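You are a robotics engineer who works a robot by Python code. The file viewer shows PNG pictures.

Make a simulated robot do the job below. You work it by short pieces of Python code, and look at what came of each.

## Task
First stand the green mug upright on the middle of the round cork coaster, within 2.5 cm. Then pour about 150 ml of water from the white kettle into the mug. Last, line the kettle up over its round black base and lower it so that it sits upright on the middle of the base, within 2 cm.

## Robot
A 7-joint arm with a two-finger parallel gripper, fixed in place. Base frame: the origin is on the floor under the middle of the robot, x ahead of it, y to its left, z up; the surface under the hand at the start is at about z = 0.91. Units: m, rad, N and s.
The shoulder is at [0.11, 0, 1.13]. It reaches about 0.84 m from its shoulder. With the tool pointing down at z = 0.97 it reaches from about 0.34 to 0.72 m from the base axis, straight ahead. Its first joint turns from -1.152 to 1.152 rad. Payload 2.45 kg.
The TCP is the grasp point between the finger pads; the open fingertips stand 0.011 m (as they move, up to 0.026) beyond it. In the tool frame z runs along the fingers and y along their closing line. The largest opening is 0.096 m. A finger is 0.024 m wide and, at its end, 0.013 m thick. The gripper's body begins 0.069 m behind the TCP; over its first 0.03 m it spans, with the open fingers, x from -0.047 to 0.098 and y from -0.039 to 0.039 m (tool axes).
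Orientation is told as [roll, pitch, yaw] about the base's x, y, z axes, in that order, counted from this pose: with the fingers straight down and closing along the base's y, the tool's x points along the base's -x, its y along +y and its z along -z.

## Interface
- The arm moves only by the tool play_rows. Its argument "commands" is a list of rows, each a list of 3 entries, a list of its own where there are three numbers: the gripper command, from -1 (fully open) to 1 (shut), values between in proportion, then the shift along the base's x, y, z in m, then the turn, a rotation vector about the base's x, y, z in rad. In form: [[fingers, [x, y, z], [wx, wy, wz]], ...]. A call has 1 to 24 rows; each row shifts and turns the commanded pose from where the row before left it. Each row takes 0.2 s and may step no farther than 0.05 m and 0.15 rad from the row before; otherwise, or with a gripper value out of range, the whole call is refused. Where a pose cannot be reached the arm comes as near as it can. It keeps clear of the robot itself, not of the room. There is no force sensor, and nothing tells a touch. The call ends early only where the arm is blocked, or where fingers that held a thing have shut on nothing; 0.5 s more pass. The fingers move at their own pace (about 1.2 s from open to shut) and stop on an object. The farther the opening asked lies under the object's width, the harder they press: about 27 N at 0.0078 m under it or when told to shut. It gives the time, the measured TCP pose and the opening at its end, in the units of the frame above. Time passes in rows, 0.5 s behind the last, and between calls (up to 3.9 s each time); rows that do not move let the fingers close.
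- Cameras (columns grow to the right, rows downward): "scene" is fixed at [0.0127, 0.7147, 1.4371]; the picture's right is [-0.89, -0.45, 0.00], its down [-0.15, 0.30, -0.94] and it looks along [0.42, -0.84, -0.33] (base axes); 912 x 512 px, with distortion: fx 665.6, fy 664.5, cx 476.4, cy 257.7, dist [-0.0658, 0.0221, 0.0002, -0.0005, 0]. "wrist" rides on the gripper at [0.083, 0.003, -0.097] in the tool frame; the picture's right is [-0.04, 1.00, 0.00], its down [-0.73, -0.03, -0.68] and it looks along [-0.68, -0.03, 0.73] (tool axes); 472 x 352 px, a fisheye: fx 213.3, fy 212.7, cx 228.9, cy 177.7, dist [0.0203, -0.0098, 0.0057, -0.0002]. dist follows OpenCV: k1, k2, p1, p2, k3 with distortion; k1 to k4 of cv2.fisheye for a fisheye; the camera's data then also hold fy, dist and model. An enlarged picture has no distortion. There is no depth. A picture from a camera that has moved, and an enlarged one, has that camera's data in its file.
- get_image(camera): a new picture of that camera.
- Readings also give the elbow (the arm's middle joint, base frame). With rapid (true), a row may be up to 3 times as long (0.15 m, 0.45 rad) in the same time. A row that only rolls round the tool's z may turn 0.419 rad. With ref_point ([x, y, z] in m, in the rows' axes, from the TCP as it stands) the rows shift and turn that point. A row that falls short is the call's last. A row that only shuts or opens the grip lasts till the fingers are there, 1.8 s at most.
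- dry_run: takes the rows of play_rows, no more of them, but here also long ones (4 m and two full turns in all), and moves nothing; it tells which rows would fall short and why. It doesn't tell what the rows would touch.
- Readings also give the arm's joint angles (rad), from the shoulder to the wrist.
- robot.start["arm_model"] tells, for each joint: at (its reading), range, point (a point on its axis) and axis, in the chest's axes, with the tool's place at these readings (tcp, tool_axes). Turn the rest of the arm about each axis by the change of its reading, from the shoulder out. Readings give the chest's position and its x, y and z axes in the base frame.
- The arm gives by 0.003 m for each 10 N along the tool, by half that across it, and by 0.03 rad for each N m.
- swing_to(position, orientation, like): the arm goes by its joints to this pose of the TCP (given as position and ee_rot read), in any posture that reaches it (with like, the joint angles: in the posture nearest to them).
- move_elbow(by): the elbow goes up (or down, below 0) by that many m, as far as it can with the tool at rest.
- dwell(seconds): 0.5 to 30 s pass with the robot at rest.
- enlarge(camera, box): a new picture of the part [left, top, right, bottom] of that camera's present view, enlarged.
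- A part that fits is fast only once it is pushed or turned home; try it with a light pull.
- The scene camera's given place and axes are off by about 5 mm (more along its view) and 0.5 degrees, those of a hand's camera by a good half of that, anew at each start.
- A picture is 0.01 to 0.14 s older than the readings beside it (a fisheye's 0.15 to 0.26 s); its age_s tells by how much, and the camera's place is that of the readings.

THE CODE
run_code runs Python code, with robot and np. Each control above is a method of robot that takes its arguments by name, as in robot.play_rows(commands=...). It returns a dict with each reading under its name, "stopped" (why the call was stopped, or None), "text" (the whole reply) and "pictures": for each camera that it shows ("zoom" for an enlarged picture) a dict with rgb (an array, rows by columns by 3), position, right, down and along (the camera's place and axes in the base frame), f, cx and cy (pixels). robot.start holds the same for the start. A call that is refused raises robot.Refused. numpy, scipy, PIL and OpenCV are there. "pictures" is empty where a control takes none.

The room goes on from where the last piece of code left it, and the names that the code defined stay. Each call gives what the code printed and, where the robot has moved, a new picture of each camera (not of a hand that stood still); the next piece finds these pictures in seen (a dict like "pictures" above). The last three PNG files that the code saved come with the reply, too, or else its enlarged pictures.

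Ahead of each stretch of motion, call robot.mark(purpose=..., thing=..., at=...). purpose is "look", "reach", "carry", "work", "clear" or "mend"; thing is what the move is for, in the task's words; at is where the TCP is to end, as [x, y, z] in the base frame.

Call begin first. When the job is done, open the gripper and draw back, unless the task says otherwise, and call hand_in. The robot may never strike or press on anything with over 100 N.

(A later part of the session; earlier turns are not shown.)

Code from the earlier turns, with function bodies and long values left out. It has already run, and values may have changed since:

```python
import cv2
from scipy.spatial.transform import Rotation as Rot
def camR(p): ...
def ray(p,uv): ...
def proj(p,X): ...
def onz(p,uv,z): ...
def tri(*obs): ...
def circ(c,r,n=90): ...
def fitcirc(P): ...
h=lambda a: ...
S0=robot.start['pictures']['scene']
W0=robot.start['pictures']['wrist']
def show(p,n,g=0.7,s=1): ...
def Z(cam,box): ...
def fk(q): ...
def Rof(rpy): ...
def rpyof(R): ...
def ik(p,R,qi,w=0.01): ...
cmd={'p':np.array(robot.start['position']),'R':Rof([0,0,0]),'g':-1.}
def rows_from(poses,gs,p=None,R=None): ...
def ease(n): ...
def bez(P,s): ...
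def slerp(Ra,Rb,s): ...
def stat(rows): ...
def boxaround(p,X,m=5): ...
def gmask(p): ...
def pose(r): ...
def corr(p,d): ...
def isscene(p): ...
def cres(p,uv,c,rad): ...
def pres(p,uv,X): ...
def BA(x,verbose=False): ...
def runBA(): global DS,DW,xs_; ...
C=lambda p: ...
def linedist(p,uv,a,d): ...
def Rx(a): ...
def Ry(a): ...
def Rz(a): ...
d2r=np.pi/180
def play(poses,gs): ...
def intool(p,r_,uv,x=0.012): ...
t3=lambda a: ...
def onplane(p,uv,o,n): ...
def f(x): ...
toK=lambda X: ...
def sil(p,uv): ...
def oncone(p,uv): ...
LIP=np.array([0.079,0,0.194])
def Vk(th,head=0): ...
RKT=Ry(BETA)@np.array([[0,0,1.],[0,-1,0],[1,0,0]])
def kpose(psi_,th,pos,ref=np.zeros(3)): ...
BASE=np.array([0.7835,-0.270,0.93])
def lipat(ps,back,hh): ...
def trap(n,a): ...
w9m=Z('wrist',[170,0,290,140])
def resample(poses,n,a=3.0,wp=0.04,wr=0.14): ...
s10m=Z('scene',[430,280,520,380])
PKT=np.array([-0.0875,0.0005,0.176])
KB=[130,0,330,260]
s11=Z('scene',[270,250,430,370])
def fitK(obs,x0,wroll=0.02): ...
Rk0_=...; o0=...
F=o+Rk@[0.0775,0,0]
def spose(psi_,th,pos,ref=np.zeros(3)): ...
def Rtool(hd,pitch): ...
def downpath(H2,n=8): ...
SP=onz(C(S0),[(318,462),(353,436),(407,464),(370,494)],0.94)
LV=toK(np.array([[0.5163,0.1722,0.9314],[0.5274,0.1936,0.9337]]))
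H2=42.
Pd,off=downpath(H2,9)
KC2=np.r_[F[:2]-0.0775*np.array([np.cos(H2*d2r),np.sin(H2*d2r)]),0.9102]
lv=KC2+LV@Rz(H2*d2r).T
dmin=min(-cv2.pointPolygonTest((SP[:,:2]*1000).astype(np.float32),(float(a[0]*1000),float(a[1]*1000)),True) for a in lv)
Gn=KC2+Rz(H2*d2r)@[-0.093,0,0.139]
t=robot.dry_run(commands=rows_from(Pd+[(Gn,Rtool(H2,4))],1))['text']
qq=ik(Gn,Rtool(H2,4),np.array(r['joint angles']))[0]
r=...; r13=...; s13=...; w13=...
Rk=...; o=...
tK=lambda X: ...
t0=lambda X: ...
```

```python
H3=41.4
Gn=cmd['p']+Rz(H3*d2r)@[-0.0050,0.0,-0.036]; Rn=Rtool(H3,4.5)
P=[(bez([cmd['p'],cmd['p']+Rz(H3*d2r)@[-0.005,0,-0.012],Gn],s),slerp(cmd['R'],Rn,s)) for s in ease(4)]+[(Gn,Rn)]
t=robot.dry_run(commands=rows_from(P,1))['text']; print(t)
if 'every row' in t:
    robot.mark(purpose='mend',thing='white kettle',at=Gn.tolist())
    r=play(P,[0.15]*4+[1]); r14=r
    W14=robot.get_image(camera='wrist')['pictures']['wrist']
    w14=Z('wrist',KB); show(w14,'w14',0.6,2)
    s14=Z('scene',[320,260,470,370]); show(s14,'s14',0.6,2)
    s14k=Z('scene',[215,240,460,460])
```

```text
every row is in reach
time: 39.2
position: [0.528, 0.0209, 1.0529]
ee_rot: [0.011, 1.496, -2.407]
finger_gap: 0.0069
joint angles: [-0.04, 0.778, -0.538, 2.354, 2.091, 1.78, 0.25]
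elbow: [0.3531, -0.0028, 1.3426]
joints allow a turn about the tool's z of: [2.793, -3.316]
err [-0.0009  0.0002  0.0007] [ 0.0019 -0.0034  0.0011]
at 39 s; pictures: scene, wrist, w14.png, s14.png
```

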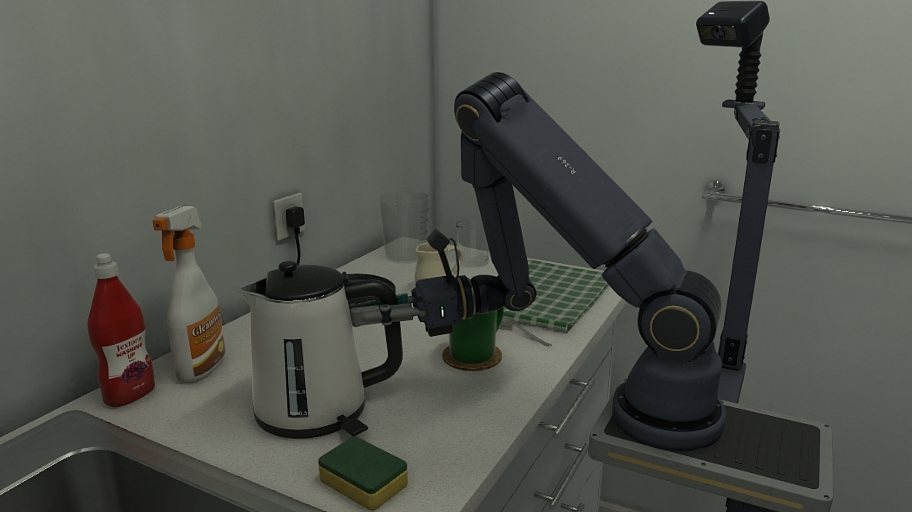

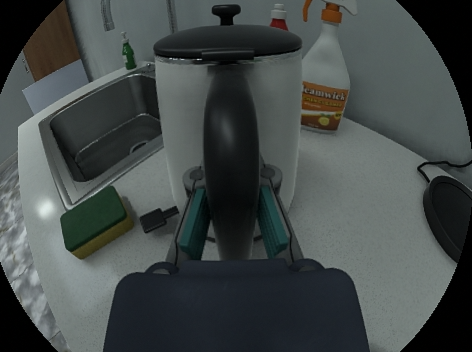

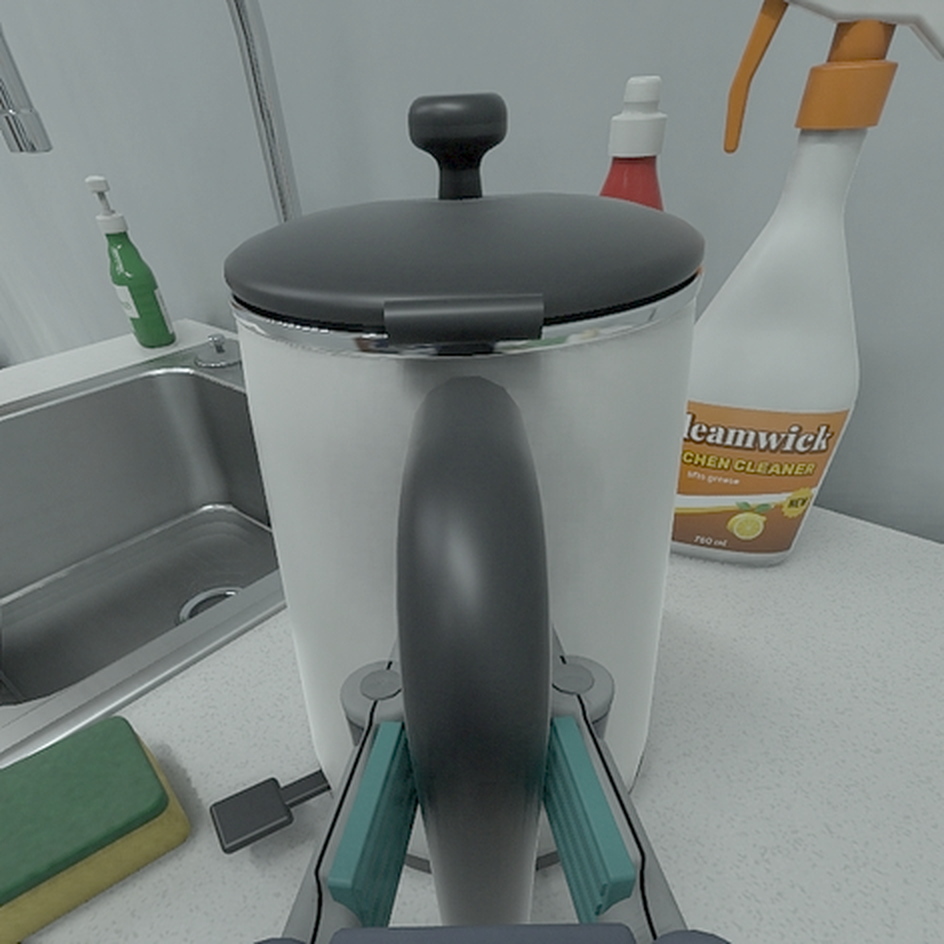

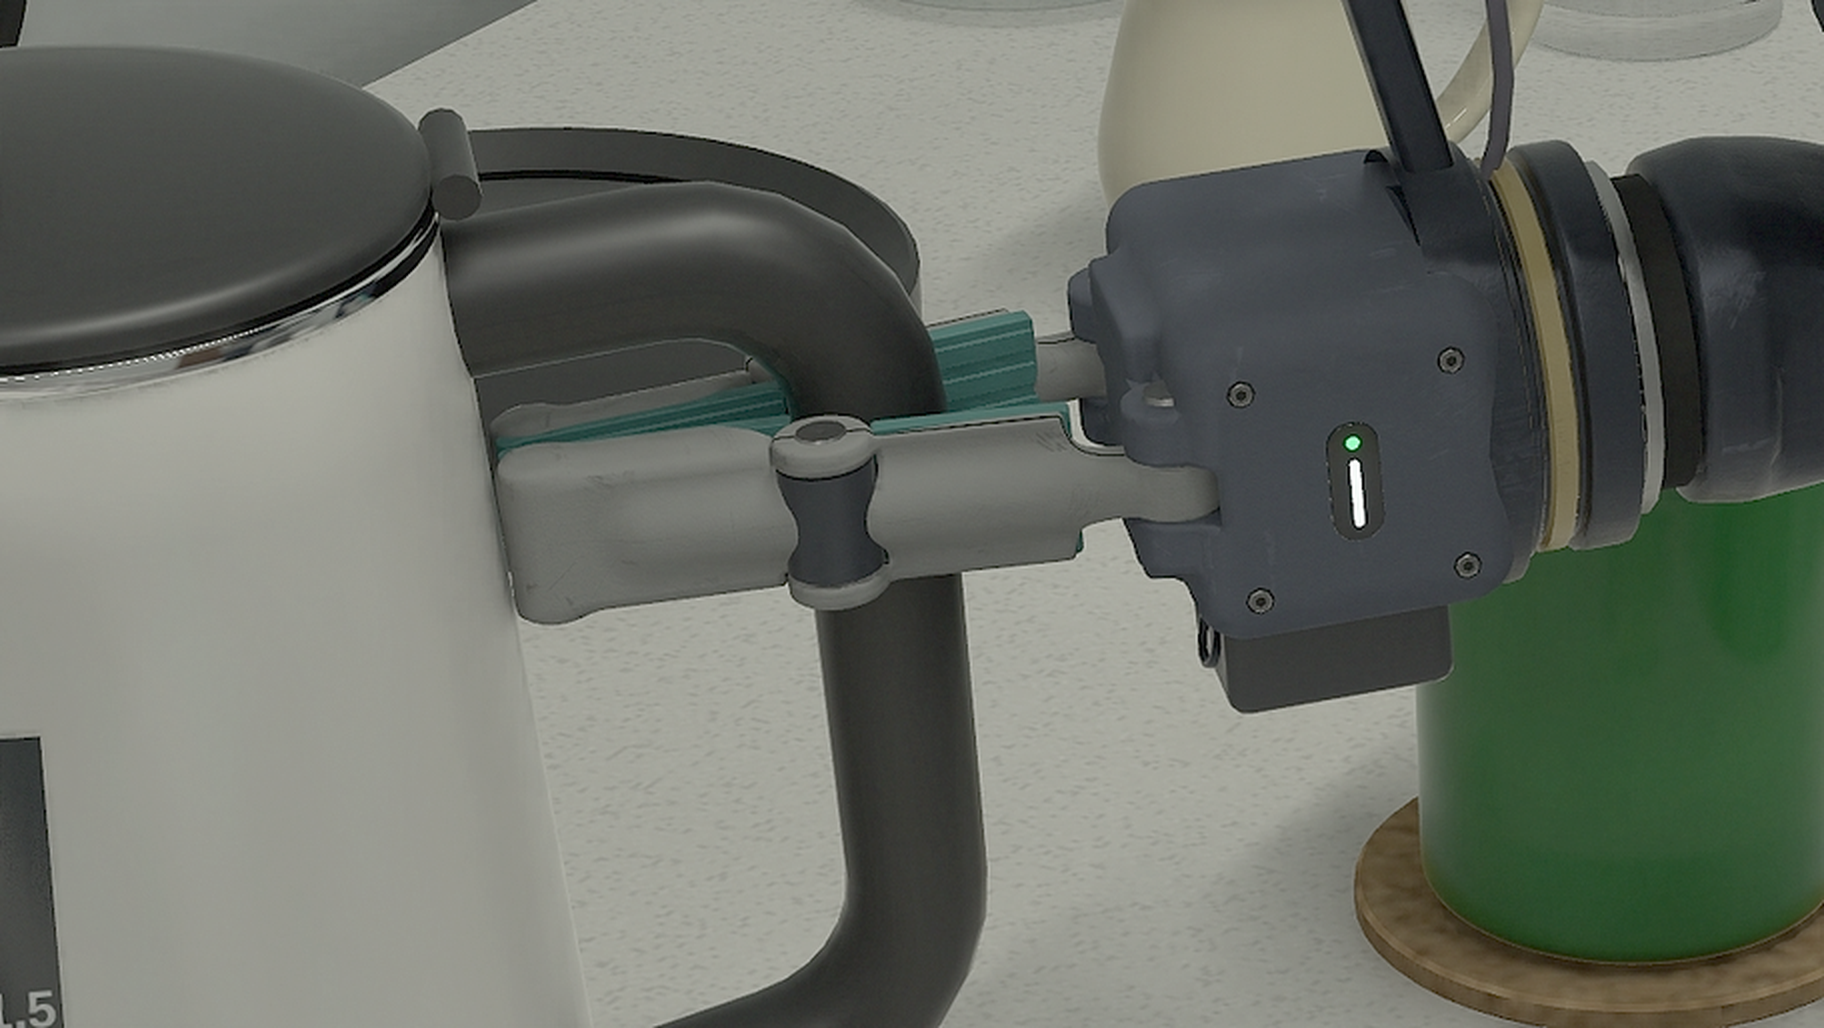

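```python
L=Gn+Rz(H3*d2r)@[0.02,-0.008,0.04]
P=[(bez([Gn,Gn+[0,0,0.02],L],s),Rtool(H3,4.5-4*s)) for s in ease(7)]
t=robot.dry_run(commands=rows_from(P,1))['text']; print(t)
if 'every row' in t:
    robot.mark(purpose='carry',thing='white kettle',at=L.tolist())
    r=play(P,1); r15=r
    W15=robot.get_image(camera='wrist')['pictures']['wrist']
    w15=Z('wrist',KB); show(w15,'w15',0.6,2)
    s15=Z('scene',[200,215,460,450]); show(s15,'s15',0.6,2)
    s15g=Z('scene',[305,235,455,345]); show(s15g,'s15g',0.6,2)
```

```text
every row is in reach
time: 41.2
position: [0.5489, 0.0254, 1.0912]
ee_rot: [-0.119, 1.552, -2.545]
finger_gap: 0.0064
joint angles: [-0.005, 0.661, -0.459, 2.313, 2.103, 1.686, 0.326]
elbow: [0.327, -0.0107, 1.3673]
joints allow a turn about the tool's z of: [2.793, -3.491]
err [-0.0003 -0.0025 -0.001 ] [-0.0049  0.0089 -0.007 ]
at 41 s; pictures: scene, wrist, w15.png, s15.png, s15g.png
```

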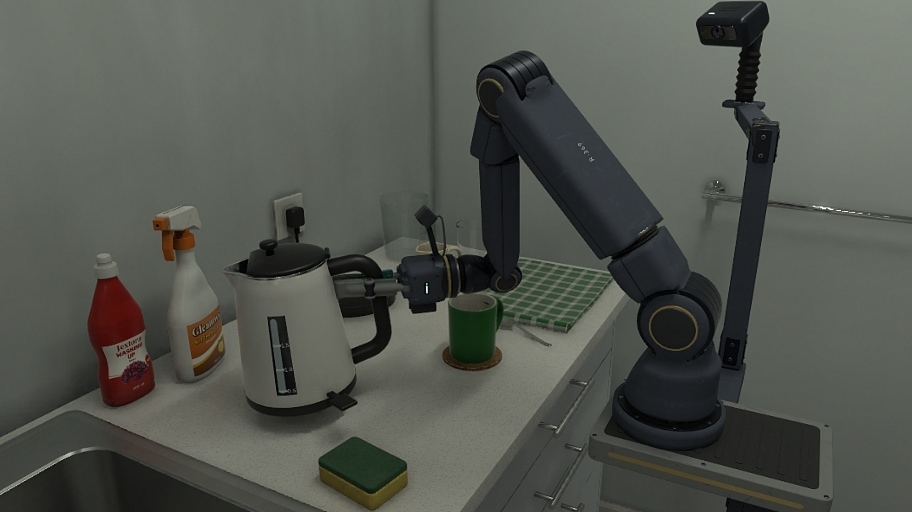

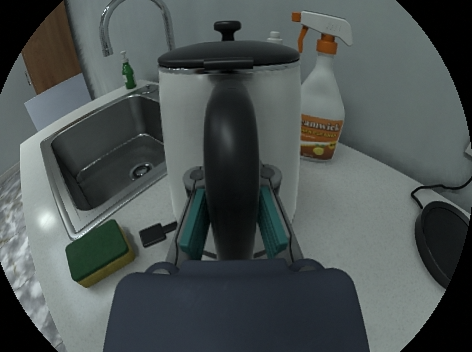

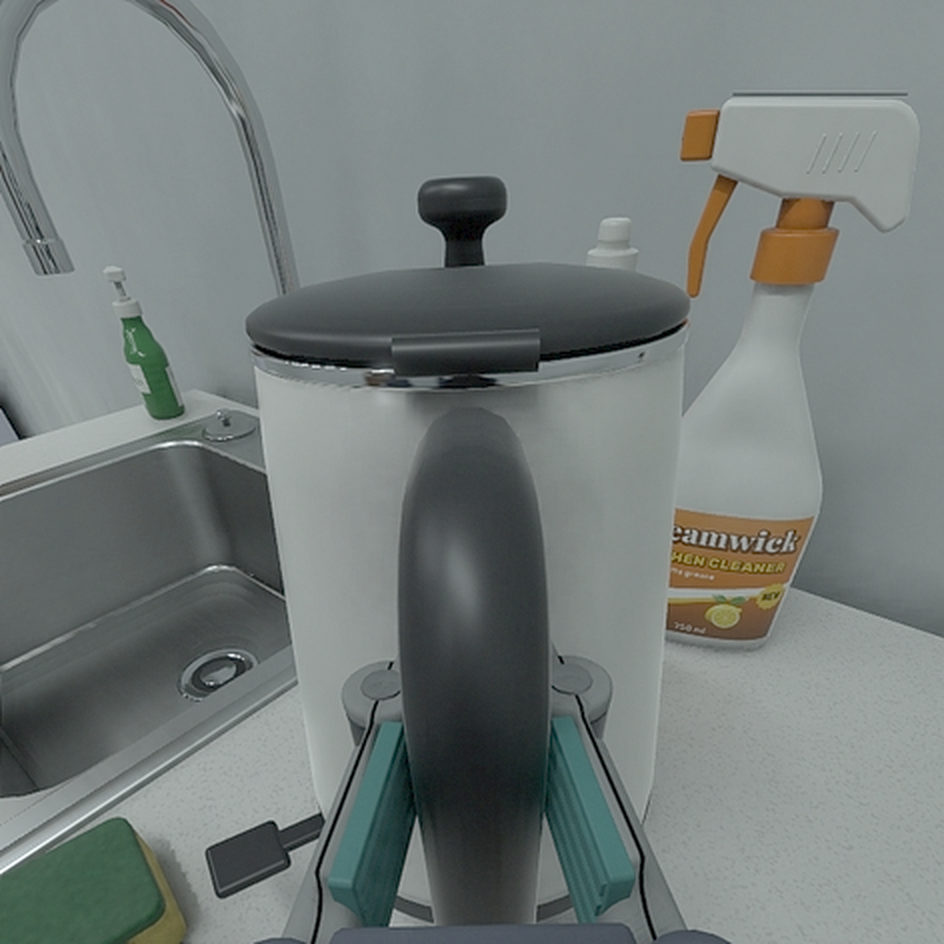

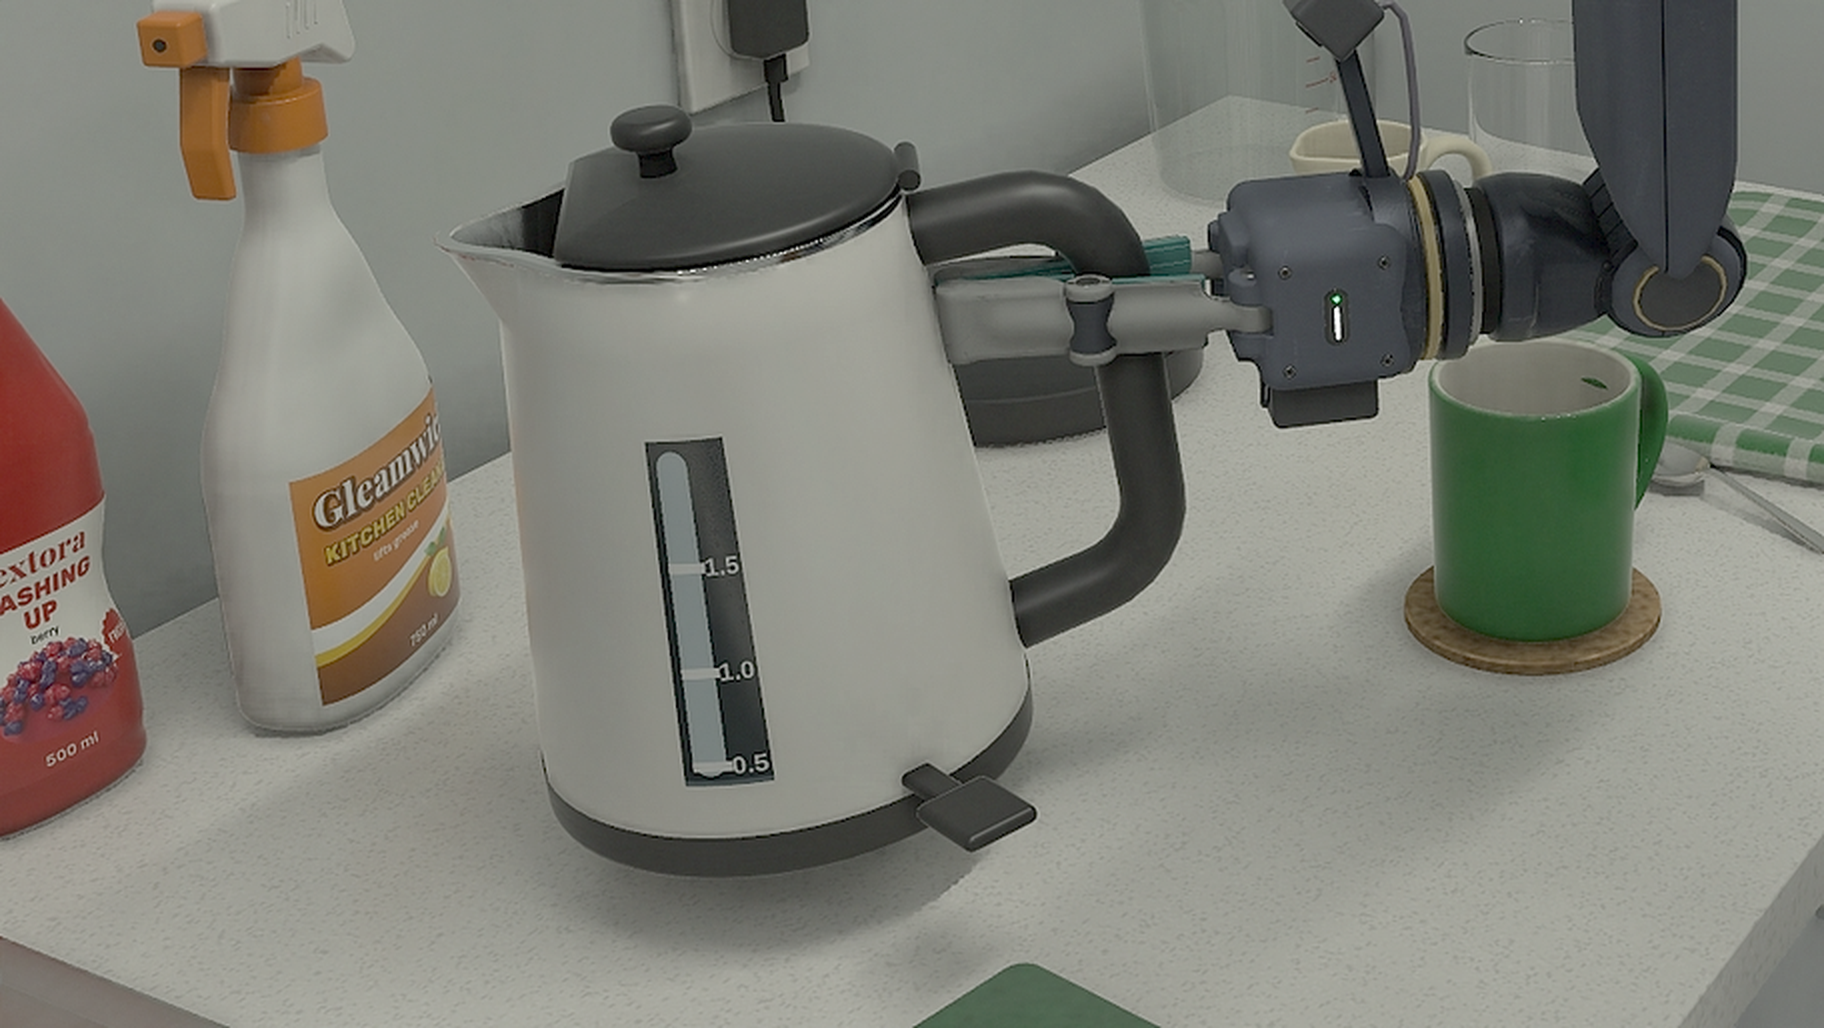

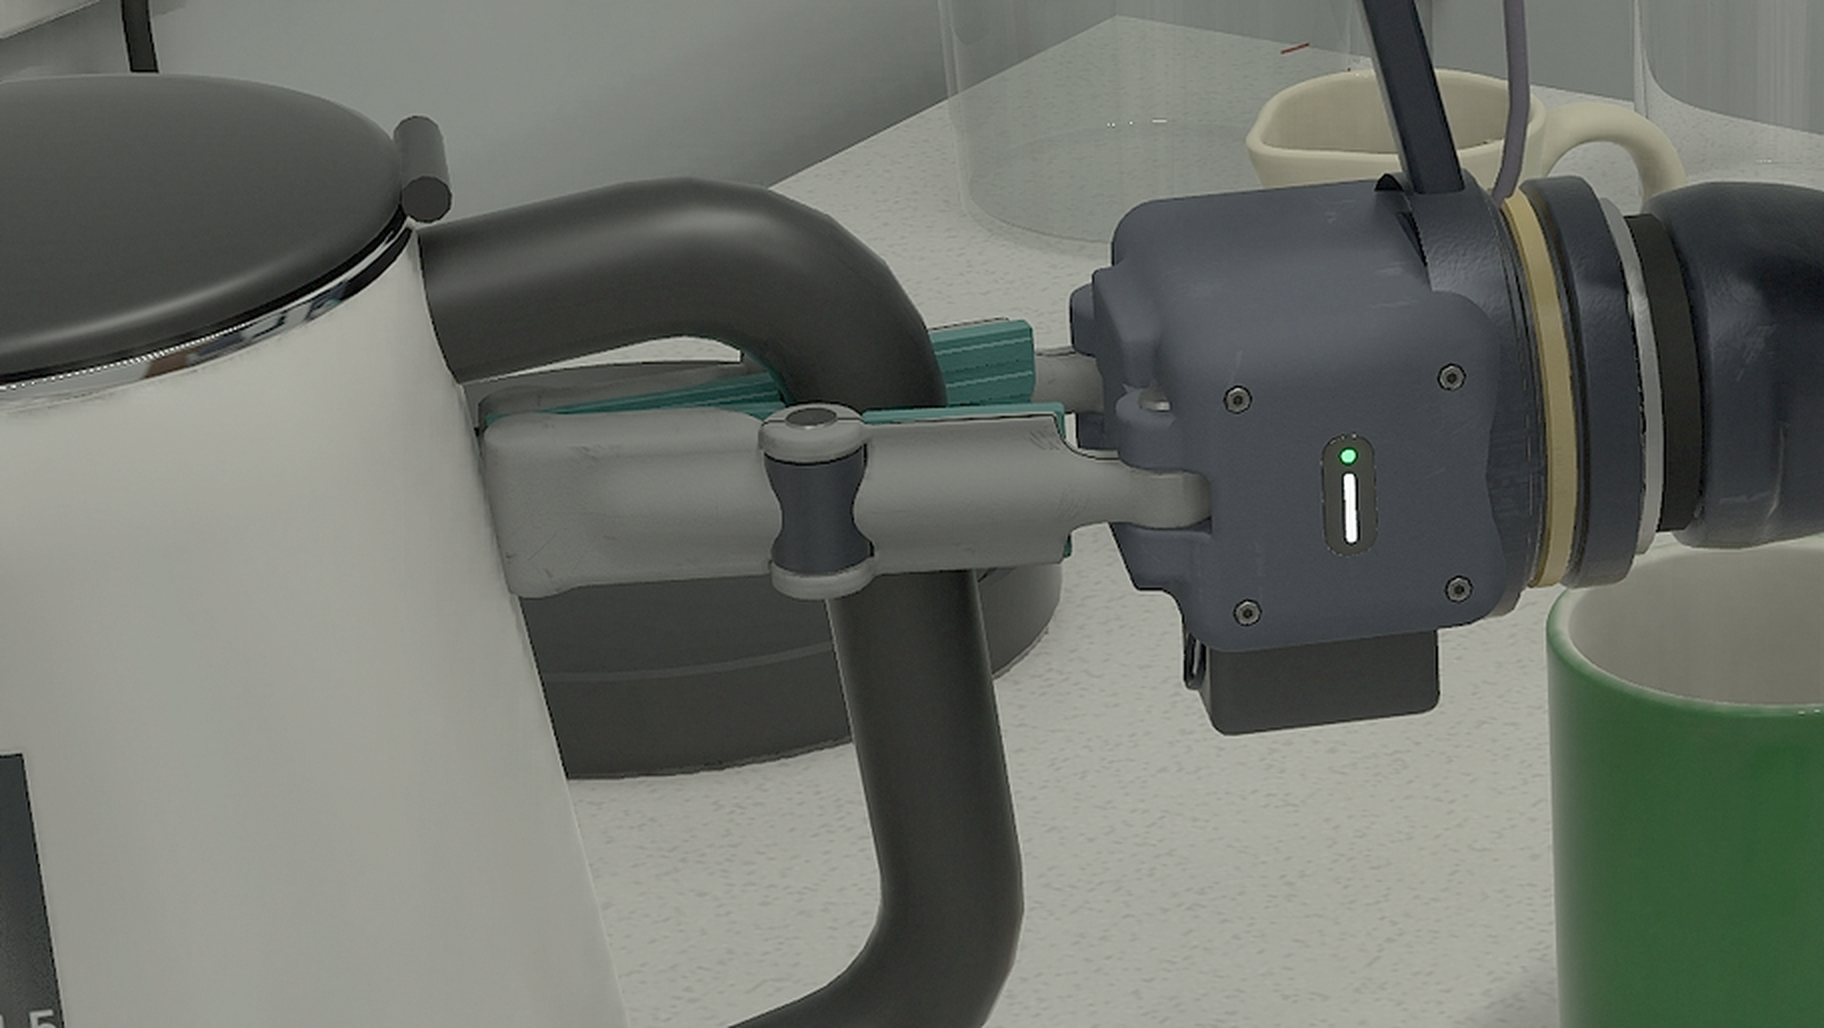

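```python
o,Rk=fitK([(s15,'g_tl',h((645,442))),(s15,'g_tr',h((722,437))),(s15,'g_bl',h((686,786))),(s15,'g_br',h((774,781))),(s15,'tip',h((437,241))),(s15,'knob',h((651,131))),(s15,'hl',h((910,180))),
 (w15,'knob',h((462,203))),(w15,'hl',h((392,357))),(w15,'hr',h((540,351)))],np.r_[KC2,H2*d2r,0.,0])
def sethold(o,Rk,p_,R_):
    global PKT,RKT
    PKT=Rk.T@(p_-o); RKT=Rk.T@R_; print('tcp in K',PKT,'tool z in K',RKT[:,2],'y',RKT[:,1])
sethold(o,Rk,*pose(r15))
rimS=h([(635,228),(1138,228),(885,127),(885,328),(710,158),(1063,158),(710,299),(1063,299)])
rimW=h([(243,858),(710,840),(475,922),(475,770),(310,802),(640,790),(320,905),(640,895)])
for z in (1.008,1.01,1.012): print(z,fitcirc(onz(C(s10m),rimS,z)),fitcirc(onz(C(w9m),rimW,z)))
KP=np.concatenate([circ([0,0,z],min(0.078,0.0805-0.1*z),36) for z in np.linspace(0,0.195,14)]+[[[0.082,0,0.193],[0.0776,0,0.187],[0.0734,0,0.176],[0.012,0,0.228]],LV])
def clear(pose_,obst=((0.46,-0.17,0.04,1.012),(0.444,-0.228,0.02,1.0),(0.665,-0.397,0.05,1.025),(0.8275,0.09,0.05,1.2))):
    Rk=pose_[1]@RKT.T; X=pose_[0]+(KP-PKT)@Rk.T; out=[]
    for x,y,rr,zz in obst:
        out.append(np.hypot(np.maximum(np.hypot(X[:,0]-x,X[:,1]-y)-rr,0),np.maximum(X[:,2]-zz,0)).min())
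    return np.r_[out,X[:,2].min()-0.91,np.hypot(X[:,0]-0.11,X[:,1]).min()]
e0=Rot.from_matrix(cmd['R']@RKT.T).as_euler('ZYX')/d2r; print(e0)
HP=25.
END=kpose(HP,58,lipat(HP,0.013,0.04),LIP); print(END[0])
D=[]
for s in np.linspace(0,1,61):
    u=s**1.5
    D.append((bez([cmd['p'],cmd['p']+[0.0,-0.02,0.15],END[0]+[0.05,0.04,0.10],END[0]],s),slerp(cmd['R'],END[1],u)))
PC=resample(D,24,5); q=np.array(r['joint angles'])
for ps in PC:
    q,e=ik(*ps,q); Rk_=ps[1]@RKT.T
    print(ps[0],'lip',ps[0]+Rk_@(LIP-PKT),round(np.arccos(Rk_[2,2])/d2r),clear(ps).round(3),q.round(2))
stat(rows_from(PC,1)); print(robot.dry_run(commands=rows_from(PC,1))['text'])
print(robot.dry_run(commands=rows_from(PC[1::2]+[kpose(HP,80,lipat(HP,0.015,0.02),LIP),END,kpose(20,30,[0.62,-0.2,1.2],LIP),kpose(12,-3,BASE+[0,0,0.05]),kpose(12,-3,BASE)],1))['text'])
```

```text
origin [0.611  0.0774 0.9406] heading,tilt,roll [40.3822  3.6482 -0.1018] rms 0.0005512253364181636 lowest 0.9356905785152368
tcp in K [-0.0905  0.0004  0.1451] tool z in K [0.9989 0.0107 0.045 ] y [ 0.0109 -0.9999 -0.0033]
1.008 (array([ 0.4625, -0.1753]), np.float64(0.040316345636730457), np.float64(0.0003217663267269281)) (array([ 0.4681, -0.1829]), np.float64(0.043943590774076294), np.float64(0.0006174907521535271))
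1.01 (array([ 0.4604, -0.1711]), np.float64(0.04012860462389096), np.float64(0.0003202679583821643)) (array([ 0.465 , -0.1776]), np.float64(0.04253295202646173), np.float64(0.0005976686036686349))
1.012 (array([ 0.4583, -0.1669]), np.float64(0.03994086361104928), np.float64(0.0003187695900374474)) (array([ 0.462 , -0.1722]), np.float64(0.04112231327884575), np.float64(0.0005778464551837536))
[40.7752  3.0775 -0.2237]
[ 0.3291 -0.2306  1.1688]
[0.5491 0.0273 1.0959] lip [0.6794 0.1394 1.1354] 3 [0.175 0.254 0.352 0.087 0.032 0.396] [-0.01  0.65 -0.46  2.31  2.1   1.69  0.33]
[0.5487 0.0257 1.1047] lip [0.6793 0.1377 1.1436] 3 [0.173 0.252 0.351 0.088 0.04  0.395] [-0.01  0.61 -0.47  2.32  2.08  1.67  0.36]
[0.5473 0.0222 1.1183] lip [0.6784 0.1341 1.1555] 4 [0.168 0.247 0.346 0.091 0.052 0.392] [-0.01  0.56 -0.49  2.32  2.06  1.63  0.4 ]
[0.5437 0.0158 1.1358] lip [0.676  0.1274 1.1698] 5 [0.158 0.237 0.339 0.097 0.067 0.385] [-0.02  0.49 -0.52  2.32  2.02  1.58  0.45]
[0.5369 0.0053 1.1556] lip [0.6708 0.1164 1.1845] 7 [0.142 0.22  0.327 0.107 0.082 0.373] [-0.02  0.39 -0.56  2.32  1.95  1.52  0.53]
[ 0.5273 -0.008   1.1736] lip [0.6631 0.1022 1.1961] 9 [0.121 0.2   0.313 0.113 0.095 0.357] [-0.02  0.3  -0.61  2.32  1.86  1.46  0.61]
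[ 0.516  -0.0229  1.1885] lip [0.6537 0.0863 1.2039] 11 [0.101 0.18  0.298 0.122 0.104 0.34 ] [-0.    0.22 -0.65  2.31  1.76  1.4   0.69]
[ 0.5036 -0.0387  1.2006] lip [0.6429 0.0691 1.2085] 14 [0.082 0.159 0.284 0.134 0.11  0.322] [ 0.01  0.15 -0.68  2.29  1.66  1.36  0.78]
[ 0.4903 -0.0551  1.2102] lip [0.6311 0.0512 1.2102] 16 [0.068 0.139 0.271 0.148 0.114 0.303] [ 0.03  0.09 -0.71  2.27  1.55  1.33  0.86]
[ 0.4765 -0.0718  1.2176] lip [0.6184 0.0326 1.2093] 19 [0.059 0.12  0.26  0.165 0.116 0.285] [ 0.05  0.04 -0.74  2.24  1.45  1.32  0.93]
[ 0.4624 -0.0886  1.2229] lip [0.6051 0.0137 1.2061] 22 [0.053 0.102 0.25  0.183 0.116 0.268] [ 0.08  0.01 -0.77  2.21  1.35  1.31  1.  ]
[ 0.4481 -0.1053  1.2264] lip [ 0.5913 -0.0055  1.2008] 24 [0.043 0.087 0.242 0.203 0.115 0.252] [ 0.11 -0.02 -0.79  2.18  1.26  1.32  1.06]
[ 0.4338 -0.1217  1.228 ] lip [ 0.577  -0.0248  1.1935] 27 [0.029 0.072 0.237 0.223 0.112 0.237] [ 0.13 -0.04 -0.82  2.15  1.17  1.33  1.11]
[ 0.4195 -0.1379  1.228 ] lip [ 0.5623 -0.0441  1.1842] 31 [0.013 0.055 0.235 0.245 0.108 0.225] [ 0.16 -0.05 -0.84  2.12  1.09  1.35  1.15]
[ 0.4055 -0.1535  1.2262] lip [ 0.5474 -0.0633  1.173 ] 34 [0.001 0.038 0.235 0.267 0.102 0.214] [ 0.18 -0.05 -0.86  2.09  1.02  1.36  1.18]
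[ 0.3918 -0.1685  1.2227] lip [ 0.5322 -0.0822  1.1599] 37 [0.    0.022 0.236 0.29  0.096 0.204] [ 0.21 -0.05 -0.88  2.06  0.96  1.37  1.2 ]
[ 0.3785 -0.1826  1.2175] lip [ 0.5169 -0.1008  1.1449] 40 [0.    0.013 0.239 0.313 0.088 0.197] [ 0.23 -0.04 -0.9   2.04  0.89  1.38  1.21]
[ 0.366  -0.1957  1.2104] lip [ 0.5017 -0.1187  1.1281] 44 [0.013 0.023 0.241 0.335 0.079 0.192] [ 0.24 -0.03 -0.91  2.02  0.83  1.38  1.22]
[ 0.3543 -0.2075  1.2016] lip [ 0.4865 -0.1358  1.1095] 48 [0.026 0.032 0.242 0.358 0.069 0.189] [ 0.26 -0.03 -0.93  2.01  0.78  1.36  1.23]
[ 0.3444 -0.2171  1.1916] lip [ 0.4727 -0.1509  1.0903] 51 [0.033 0.038 0.24  0.378 0.059 0.188] [ 0.27 -0.02 -0.93  2.01  0.72  1.33  1.23]
[ 0.3374 -0.2236  1.1827] lip [ 0.4621 -0.1619  1.0743] 54 [0.034 0.04  0.237 0.393 0.051 0.188] [ 0.27 -0.02 -0.93  2.01  0.68  1.3   1.24]
[ 0.3328 -0.2276  1.1755] lip [ 0.4546 -0.1693  1.0621] 56 [0.034 0.04  0.234 0.403 0.045 0.188] [ 0.27 -0.02 -0.93  2.02  0.65  1.28  1.25]
[ 0.3302 -0.2298  1.1708] lip [ 0.4501 -0.1737  1.0542] 57 [0.033 0.038 0.232 0.41  0.041 0.188] [ 0.27 -0.01 -0.93  2.03  0.63  1.26  1.26]
[ 0.3291 -0.2306  1.1688] lip [ 0.4482 -0.1755  1.051 ] 58 [0.032 0.038 0.232 0.412 0.039 0.188] [ 0.27 -0.01 -0.93  2.03  0.63  1.25  1.26]
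24 rows; max step 0.024358582349110258 0.06647971283652088
every row is in reach
every row is in reach
at 41 s; pictures: scene, wrist
```

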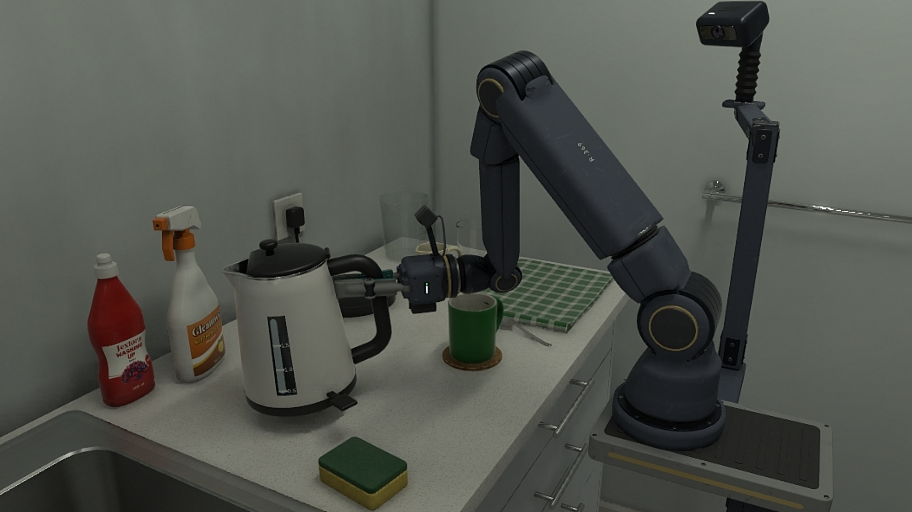

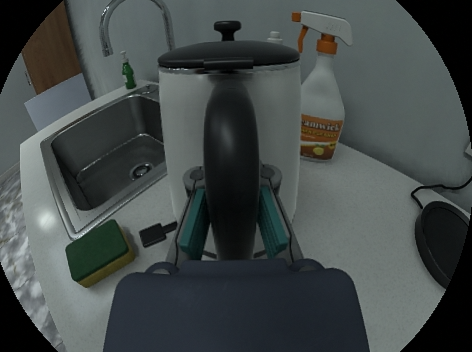

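```python
MUG=np.array([0.460,-0.1705,1.0115]); END=kpose(HP,58,lipat(HP,0.013,0.04),LIP)
D=[(bez([cmd['p'],cmd['p']+[0.0,-0.02,0.18],END[0]+[0.02,0.03,0.18],END[0]],s),slerp(cmd['R'],END[1],s**1.5)) for s in np.linspace(0,1,61)]
PC=resample(D,24,5)
cl=np.array([clear(ps) for ps in D]).min(0); print(cl)
stat(rows_from(PC,1)); t=robot.dry_run(commands=rows_from(PC,1))['text']; print(t)
MB=[185,0,275,75]; SB=[440,215,560,325]
if cl[:2].min()>0.025 and 'every row' in t:
    robot.mark(purpose='carry',thing='white kettle',at=END[0].tolist())
    r=play(PC,1); r16=r
    W16=robot.get_image(camera='wrist')['pictures']['wrist']
    w16=Z('wrist',KB); show(w16,'w16',0.6,2)
    s16=Z('scene',[420,150,680,390]); show(s16,'s16',0.6,2)
    w16m=Z('wrist',MB); show(w16m,'w16m',0.6,2)
```

```text
[0.0301 0.0387 0.2315 0.0869 0.0282 0.1855]
24 rows; max step 0.027634402038762447 0.06856075141599063
every row is in reach
time: 46.7
position: [0.3293, -0.2315, 1.1698]
ee_rot: [-0.01, 0.612, -2.712]
finger_gap: 0.0064
joint angles: [0.323, -0.014, -0.883, 2.035, 0.637, 1.244, 1.251]
elbow: [0.114, -0.0257, 1.4522]
joints allow a turn about the tool's z of: [1.745, -4.189]
err [ 0.0002 -0.0004  0.0005] [ 0.0011 -0.0089 -0.004 ]
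at 47 s; pictures: scene, wrist, w16.png, s16.png, w16m.png
```

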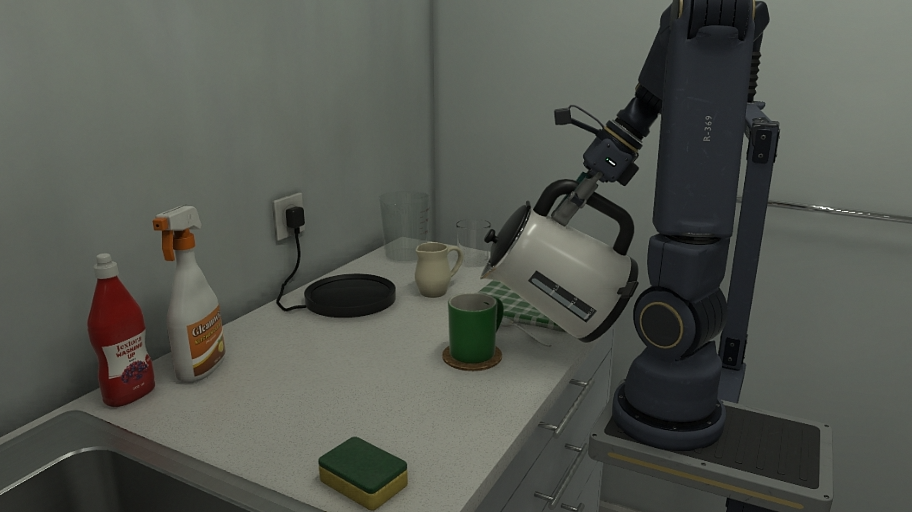

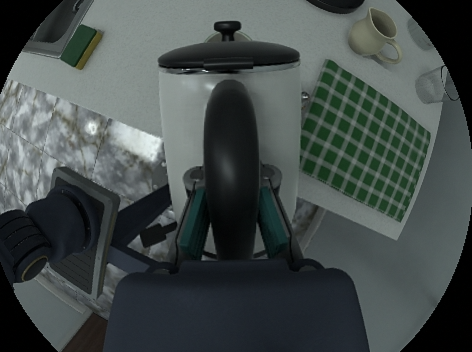

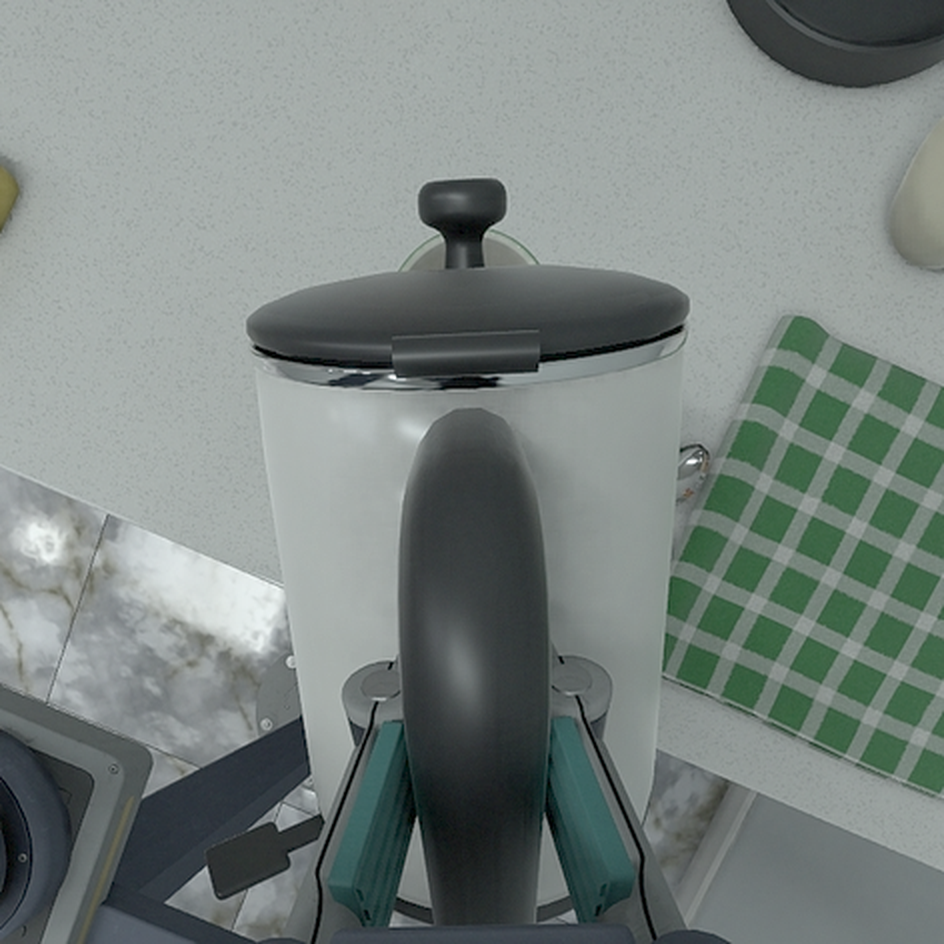

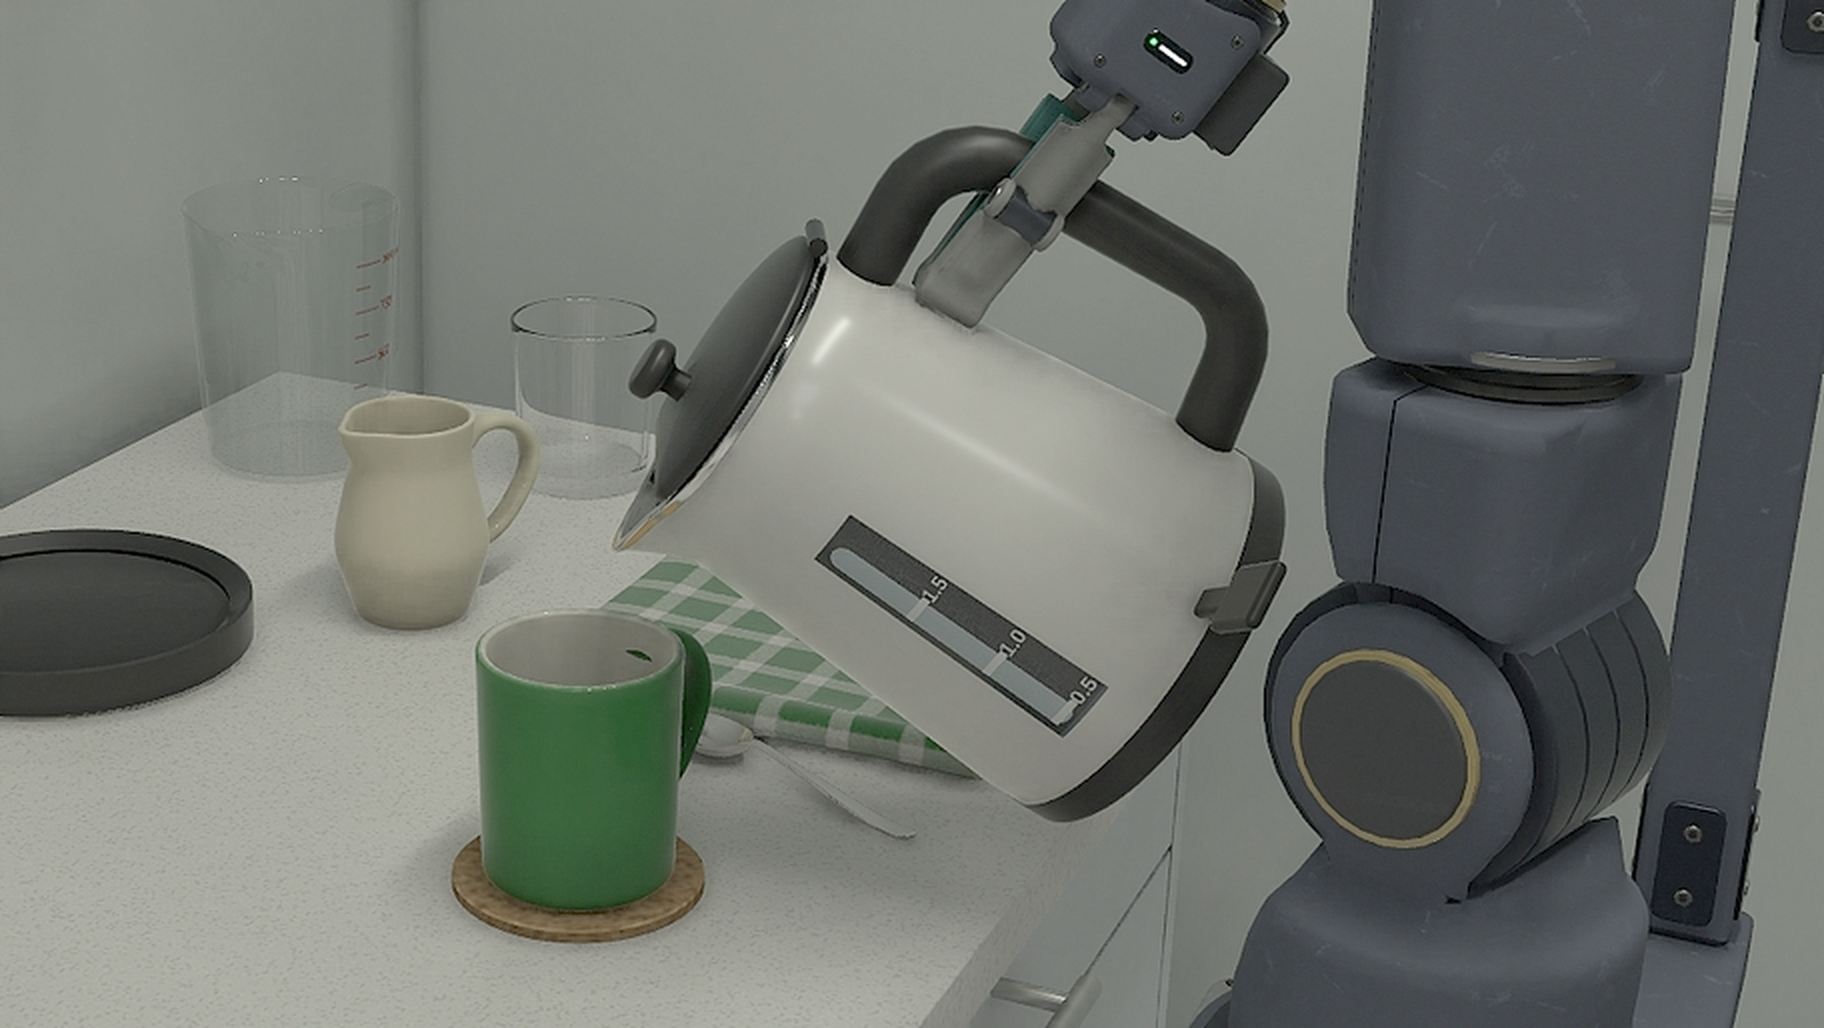

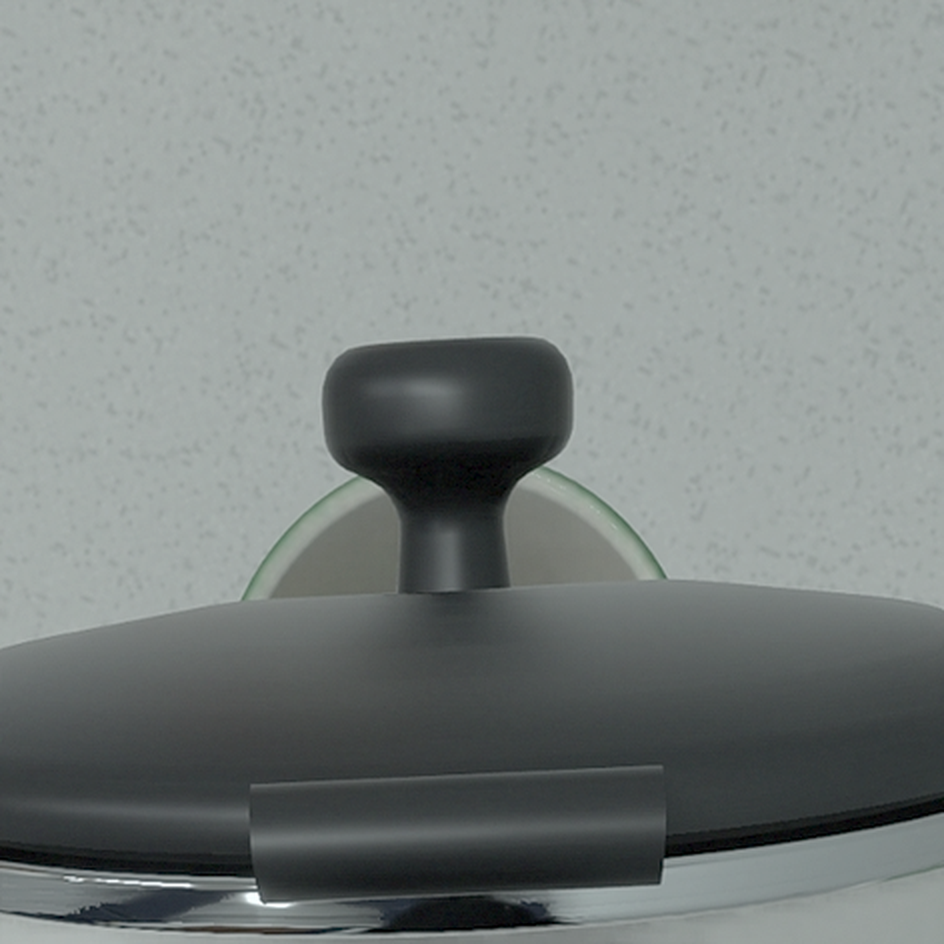

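```python
o,Rk=fitK([(s16,'g_tl',h((814,558))),(s16,'g_tr',h((851,515))),(s16,'g_bl',h((1062,736))),(s16,'g_br',h((1107,686))),(s16,'tip',h((613,549))),(s16,'knob',h((652,368))),(s16,'hl',h((818,247))),
 (w16,'knob',h((463,205))),(w16,'hl',h((392,357))),(w16,'hr',h((540,351)))],np.r_[0.25,-0.27,1.0,HP*d2r,1.0,0],0)
print('lip rel mug',(o+Rk@LIP-MUG)@Rz(HP*d2r))
rw=h([(243,599),(285,535),(357,477),(545,465),(615,512),(666,578)])
print(np.linalg.norm(onz(C(w16m),rw,1.0105)[:,:2]-MUG[:2],axis=1))
def pourpose(th,back=0.018,hh=0.022): return kpose(HP,th,lipat(HP,back,hh),LIP)
P=[pourpose(58+10*s,0.013+0.005*s,0.04-0.018*s) for s in ease(8)]
print(np.array([clear(ps) for ps in P]).min(0))
robot.mark(purpose='work',thing='white kettle',at=pourpose(74)[0].tolist())
r=play(P,1)
SB=[440,255,540,325]
def look():
    global sp_,wp_
    sp_=Z('scene',SB); show(sp_,'sp',0.7,1)
    wp_=Z('wrist',[192,0,268,60]); show(wp_,'wp',0.6,2)
look(); wp0=wp_
```

```text
origin [ 0.2633 -0.2676  1.0161] heading,tilt,roll [23.4817 57.6368 -2.4112] rms 0.00037237598531052825 lowest 0.9506449504731485
lip rel mug [-0.0132 -0.0022  0.0416]
[0.0422 0.0422 0.042  0.0407 0.0394 0.0384]
[0.0183 0.0365 0.2263 0.4119 0.04   0.1886]
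time: 49.3
position: [0.3444, -0.225, 1.1722]
ee_rot: [-0.009, 0.43, -2.713]
finger_gap: 0.0064
joint angles: [0.251, -0.04, -0.775, 1.977, 0.433, 1.187, 1.52]
elbow: [0.1125, -0.0198, 1.453]
joints allow a turn about the tool's z of: [1.396, -4.538]
err [-0.0005 -0.0012 -0.0001] [-0.0024 -0.0023 -0.005 ]
at 50 s; pictures: scene, wrist, sp.png, wp.png
```

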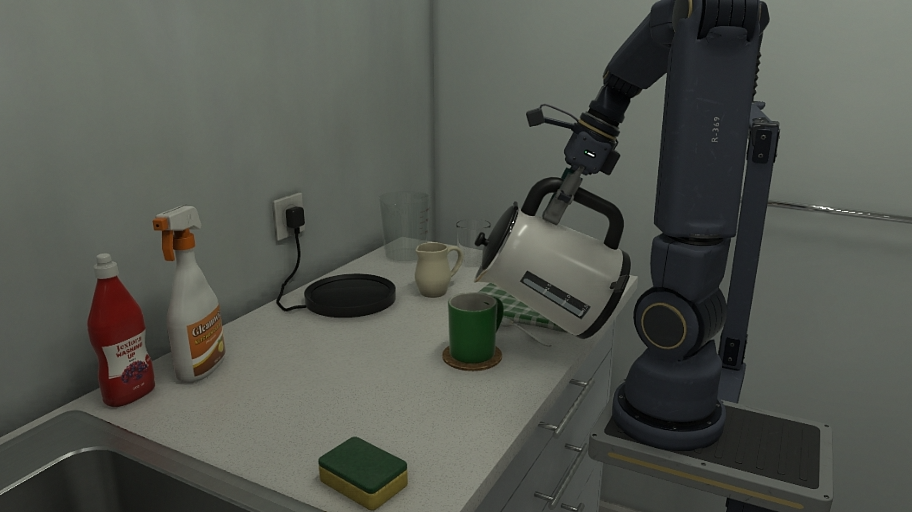

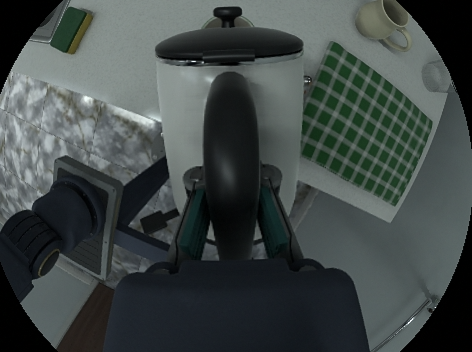

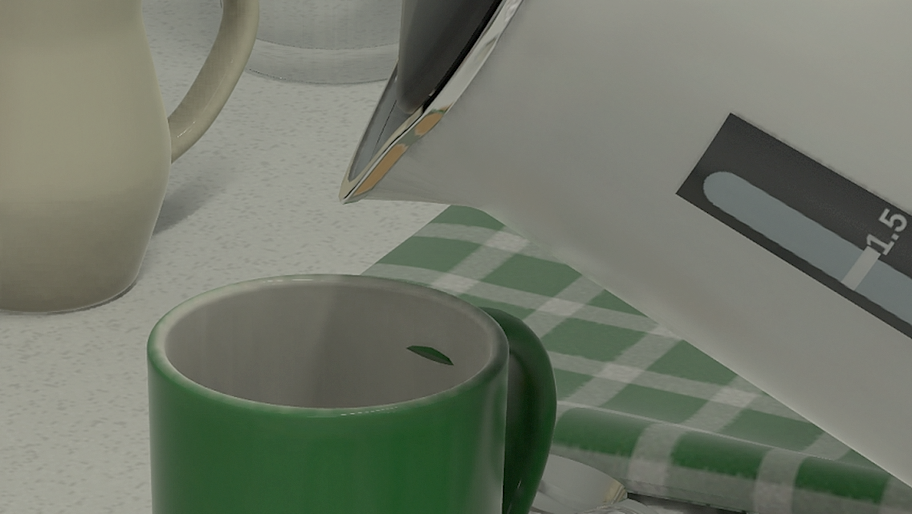

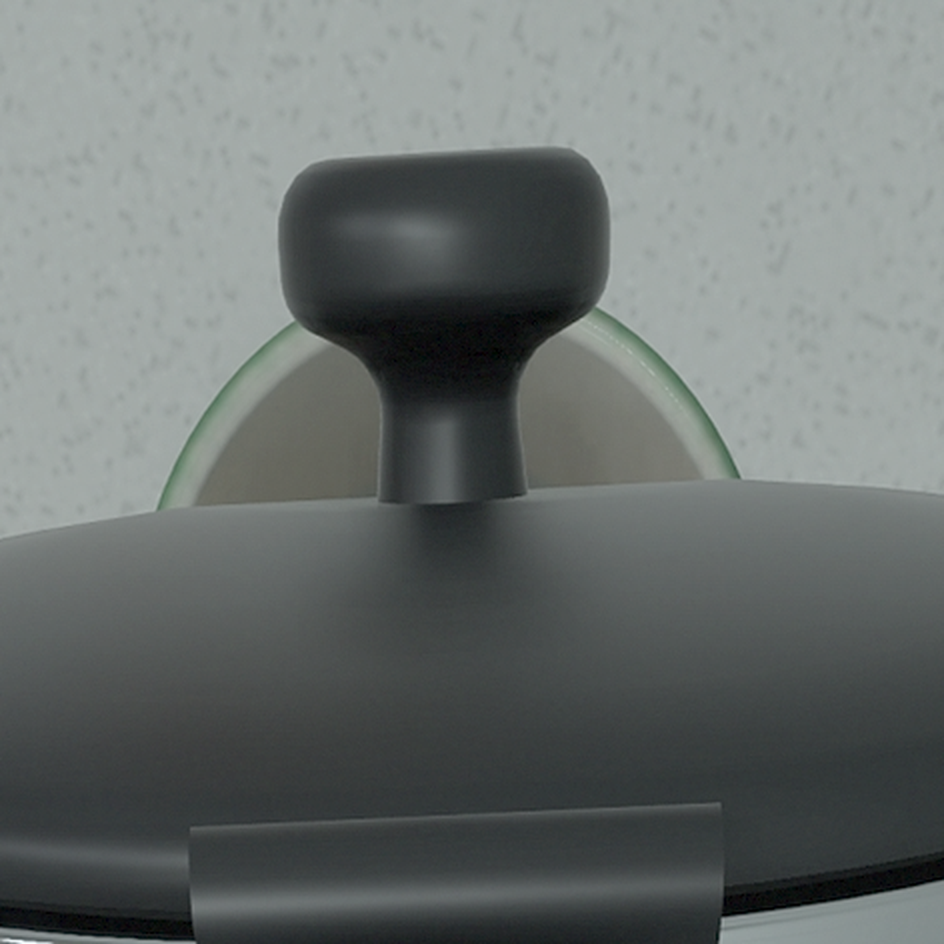

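```python
r17=r
w17=Z('wrist',KB); show(w17,'w17',0.6,2)
s17=Z('scene',[440,165,660,345]); show(s17,'s17',0.6,2)
```

```text
at 50 s; pictures: w17.png, s17.png
```

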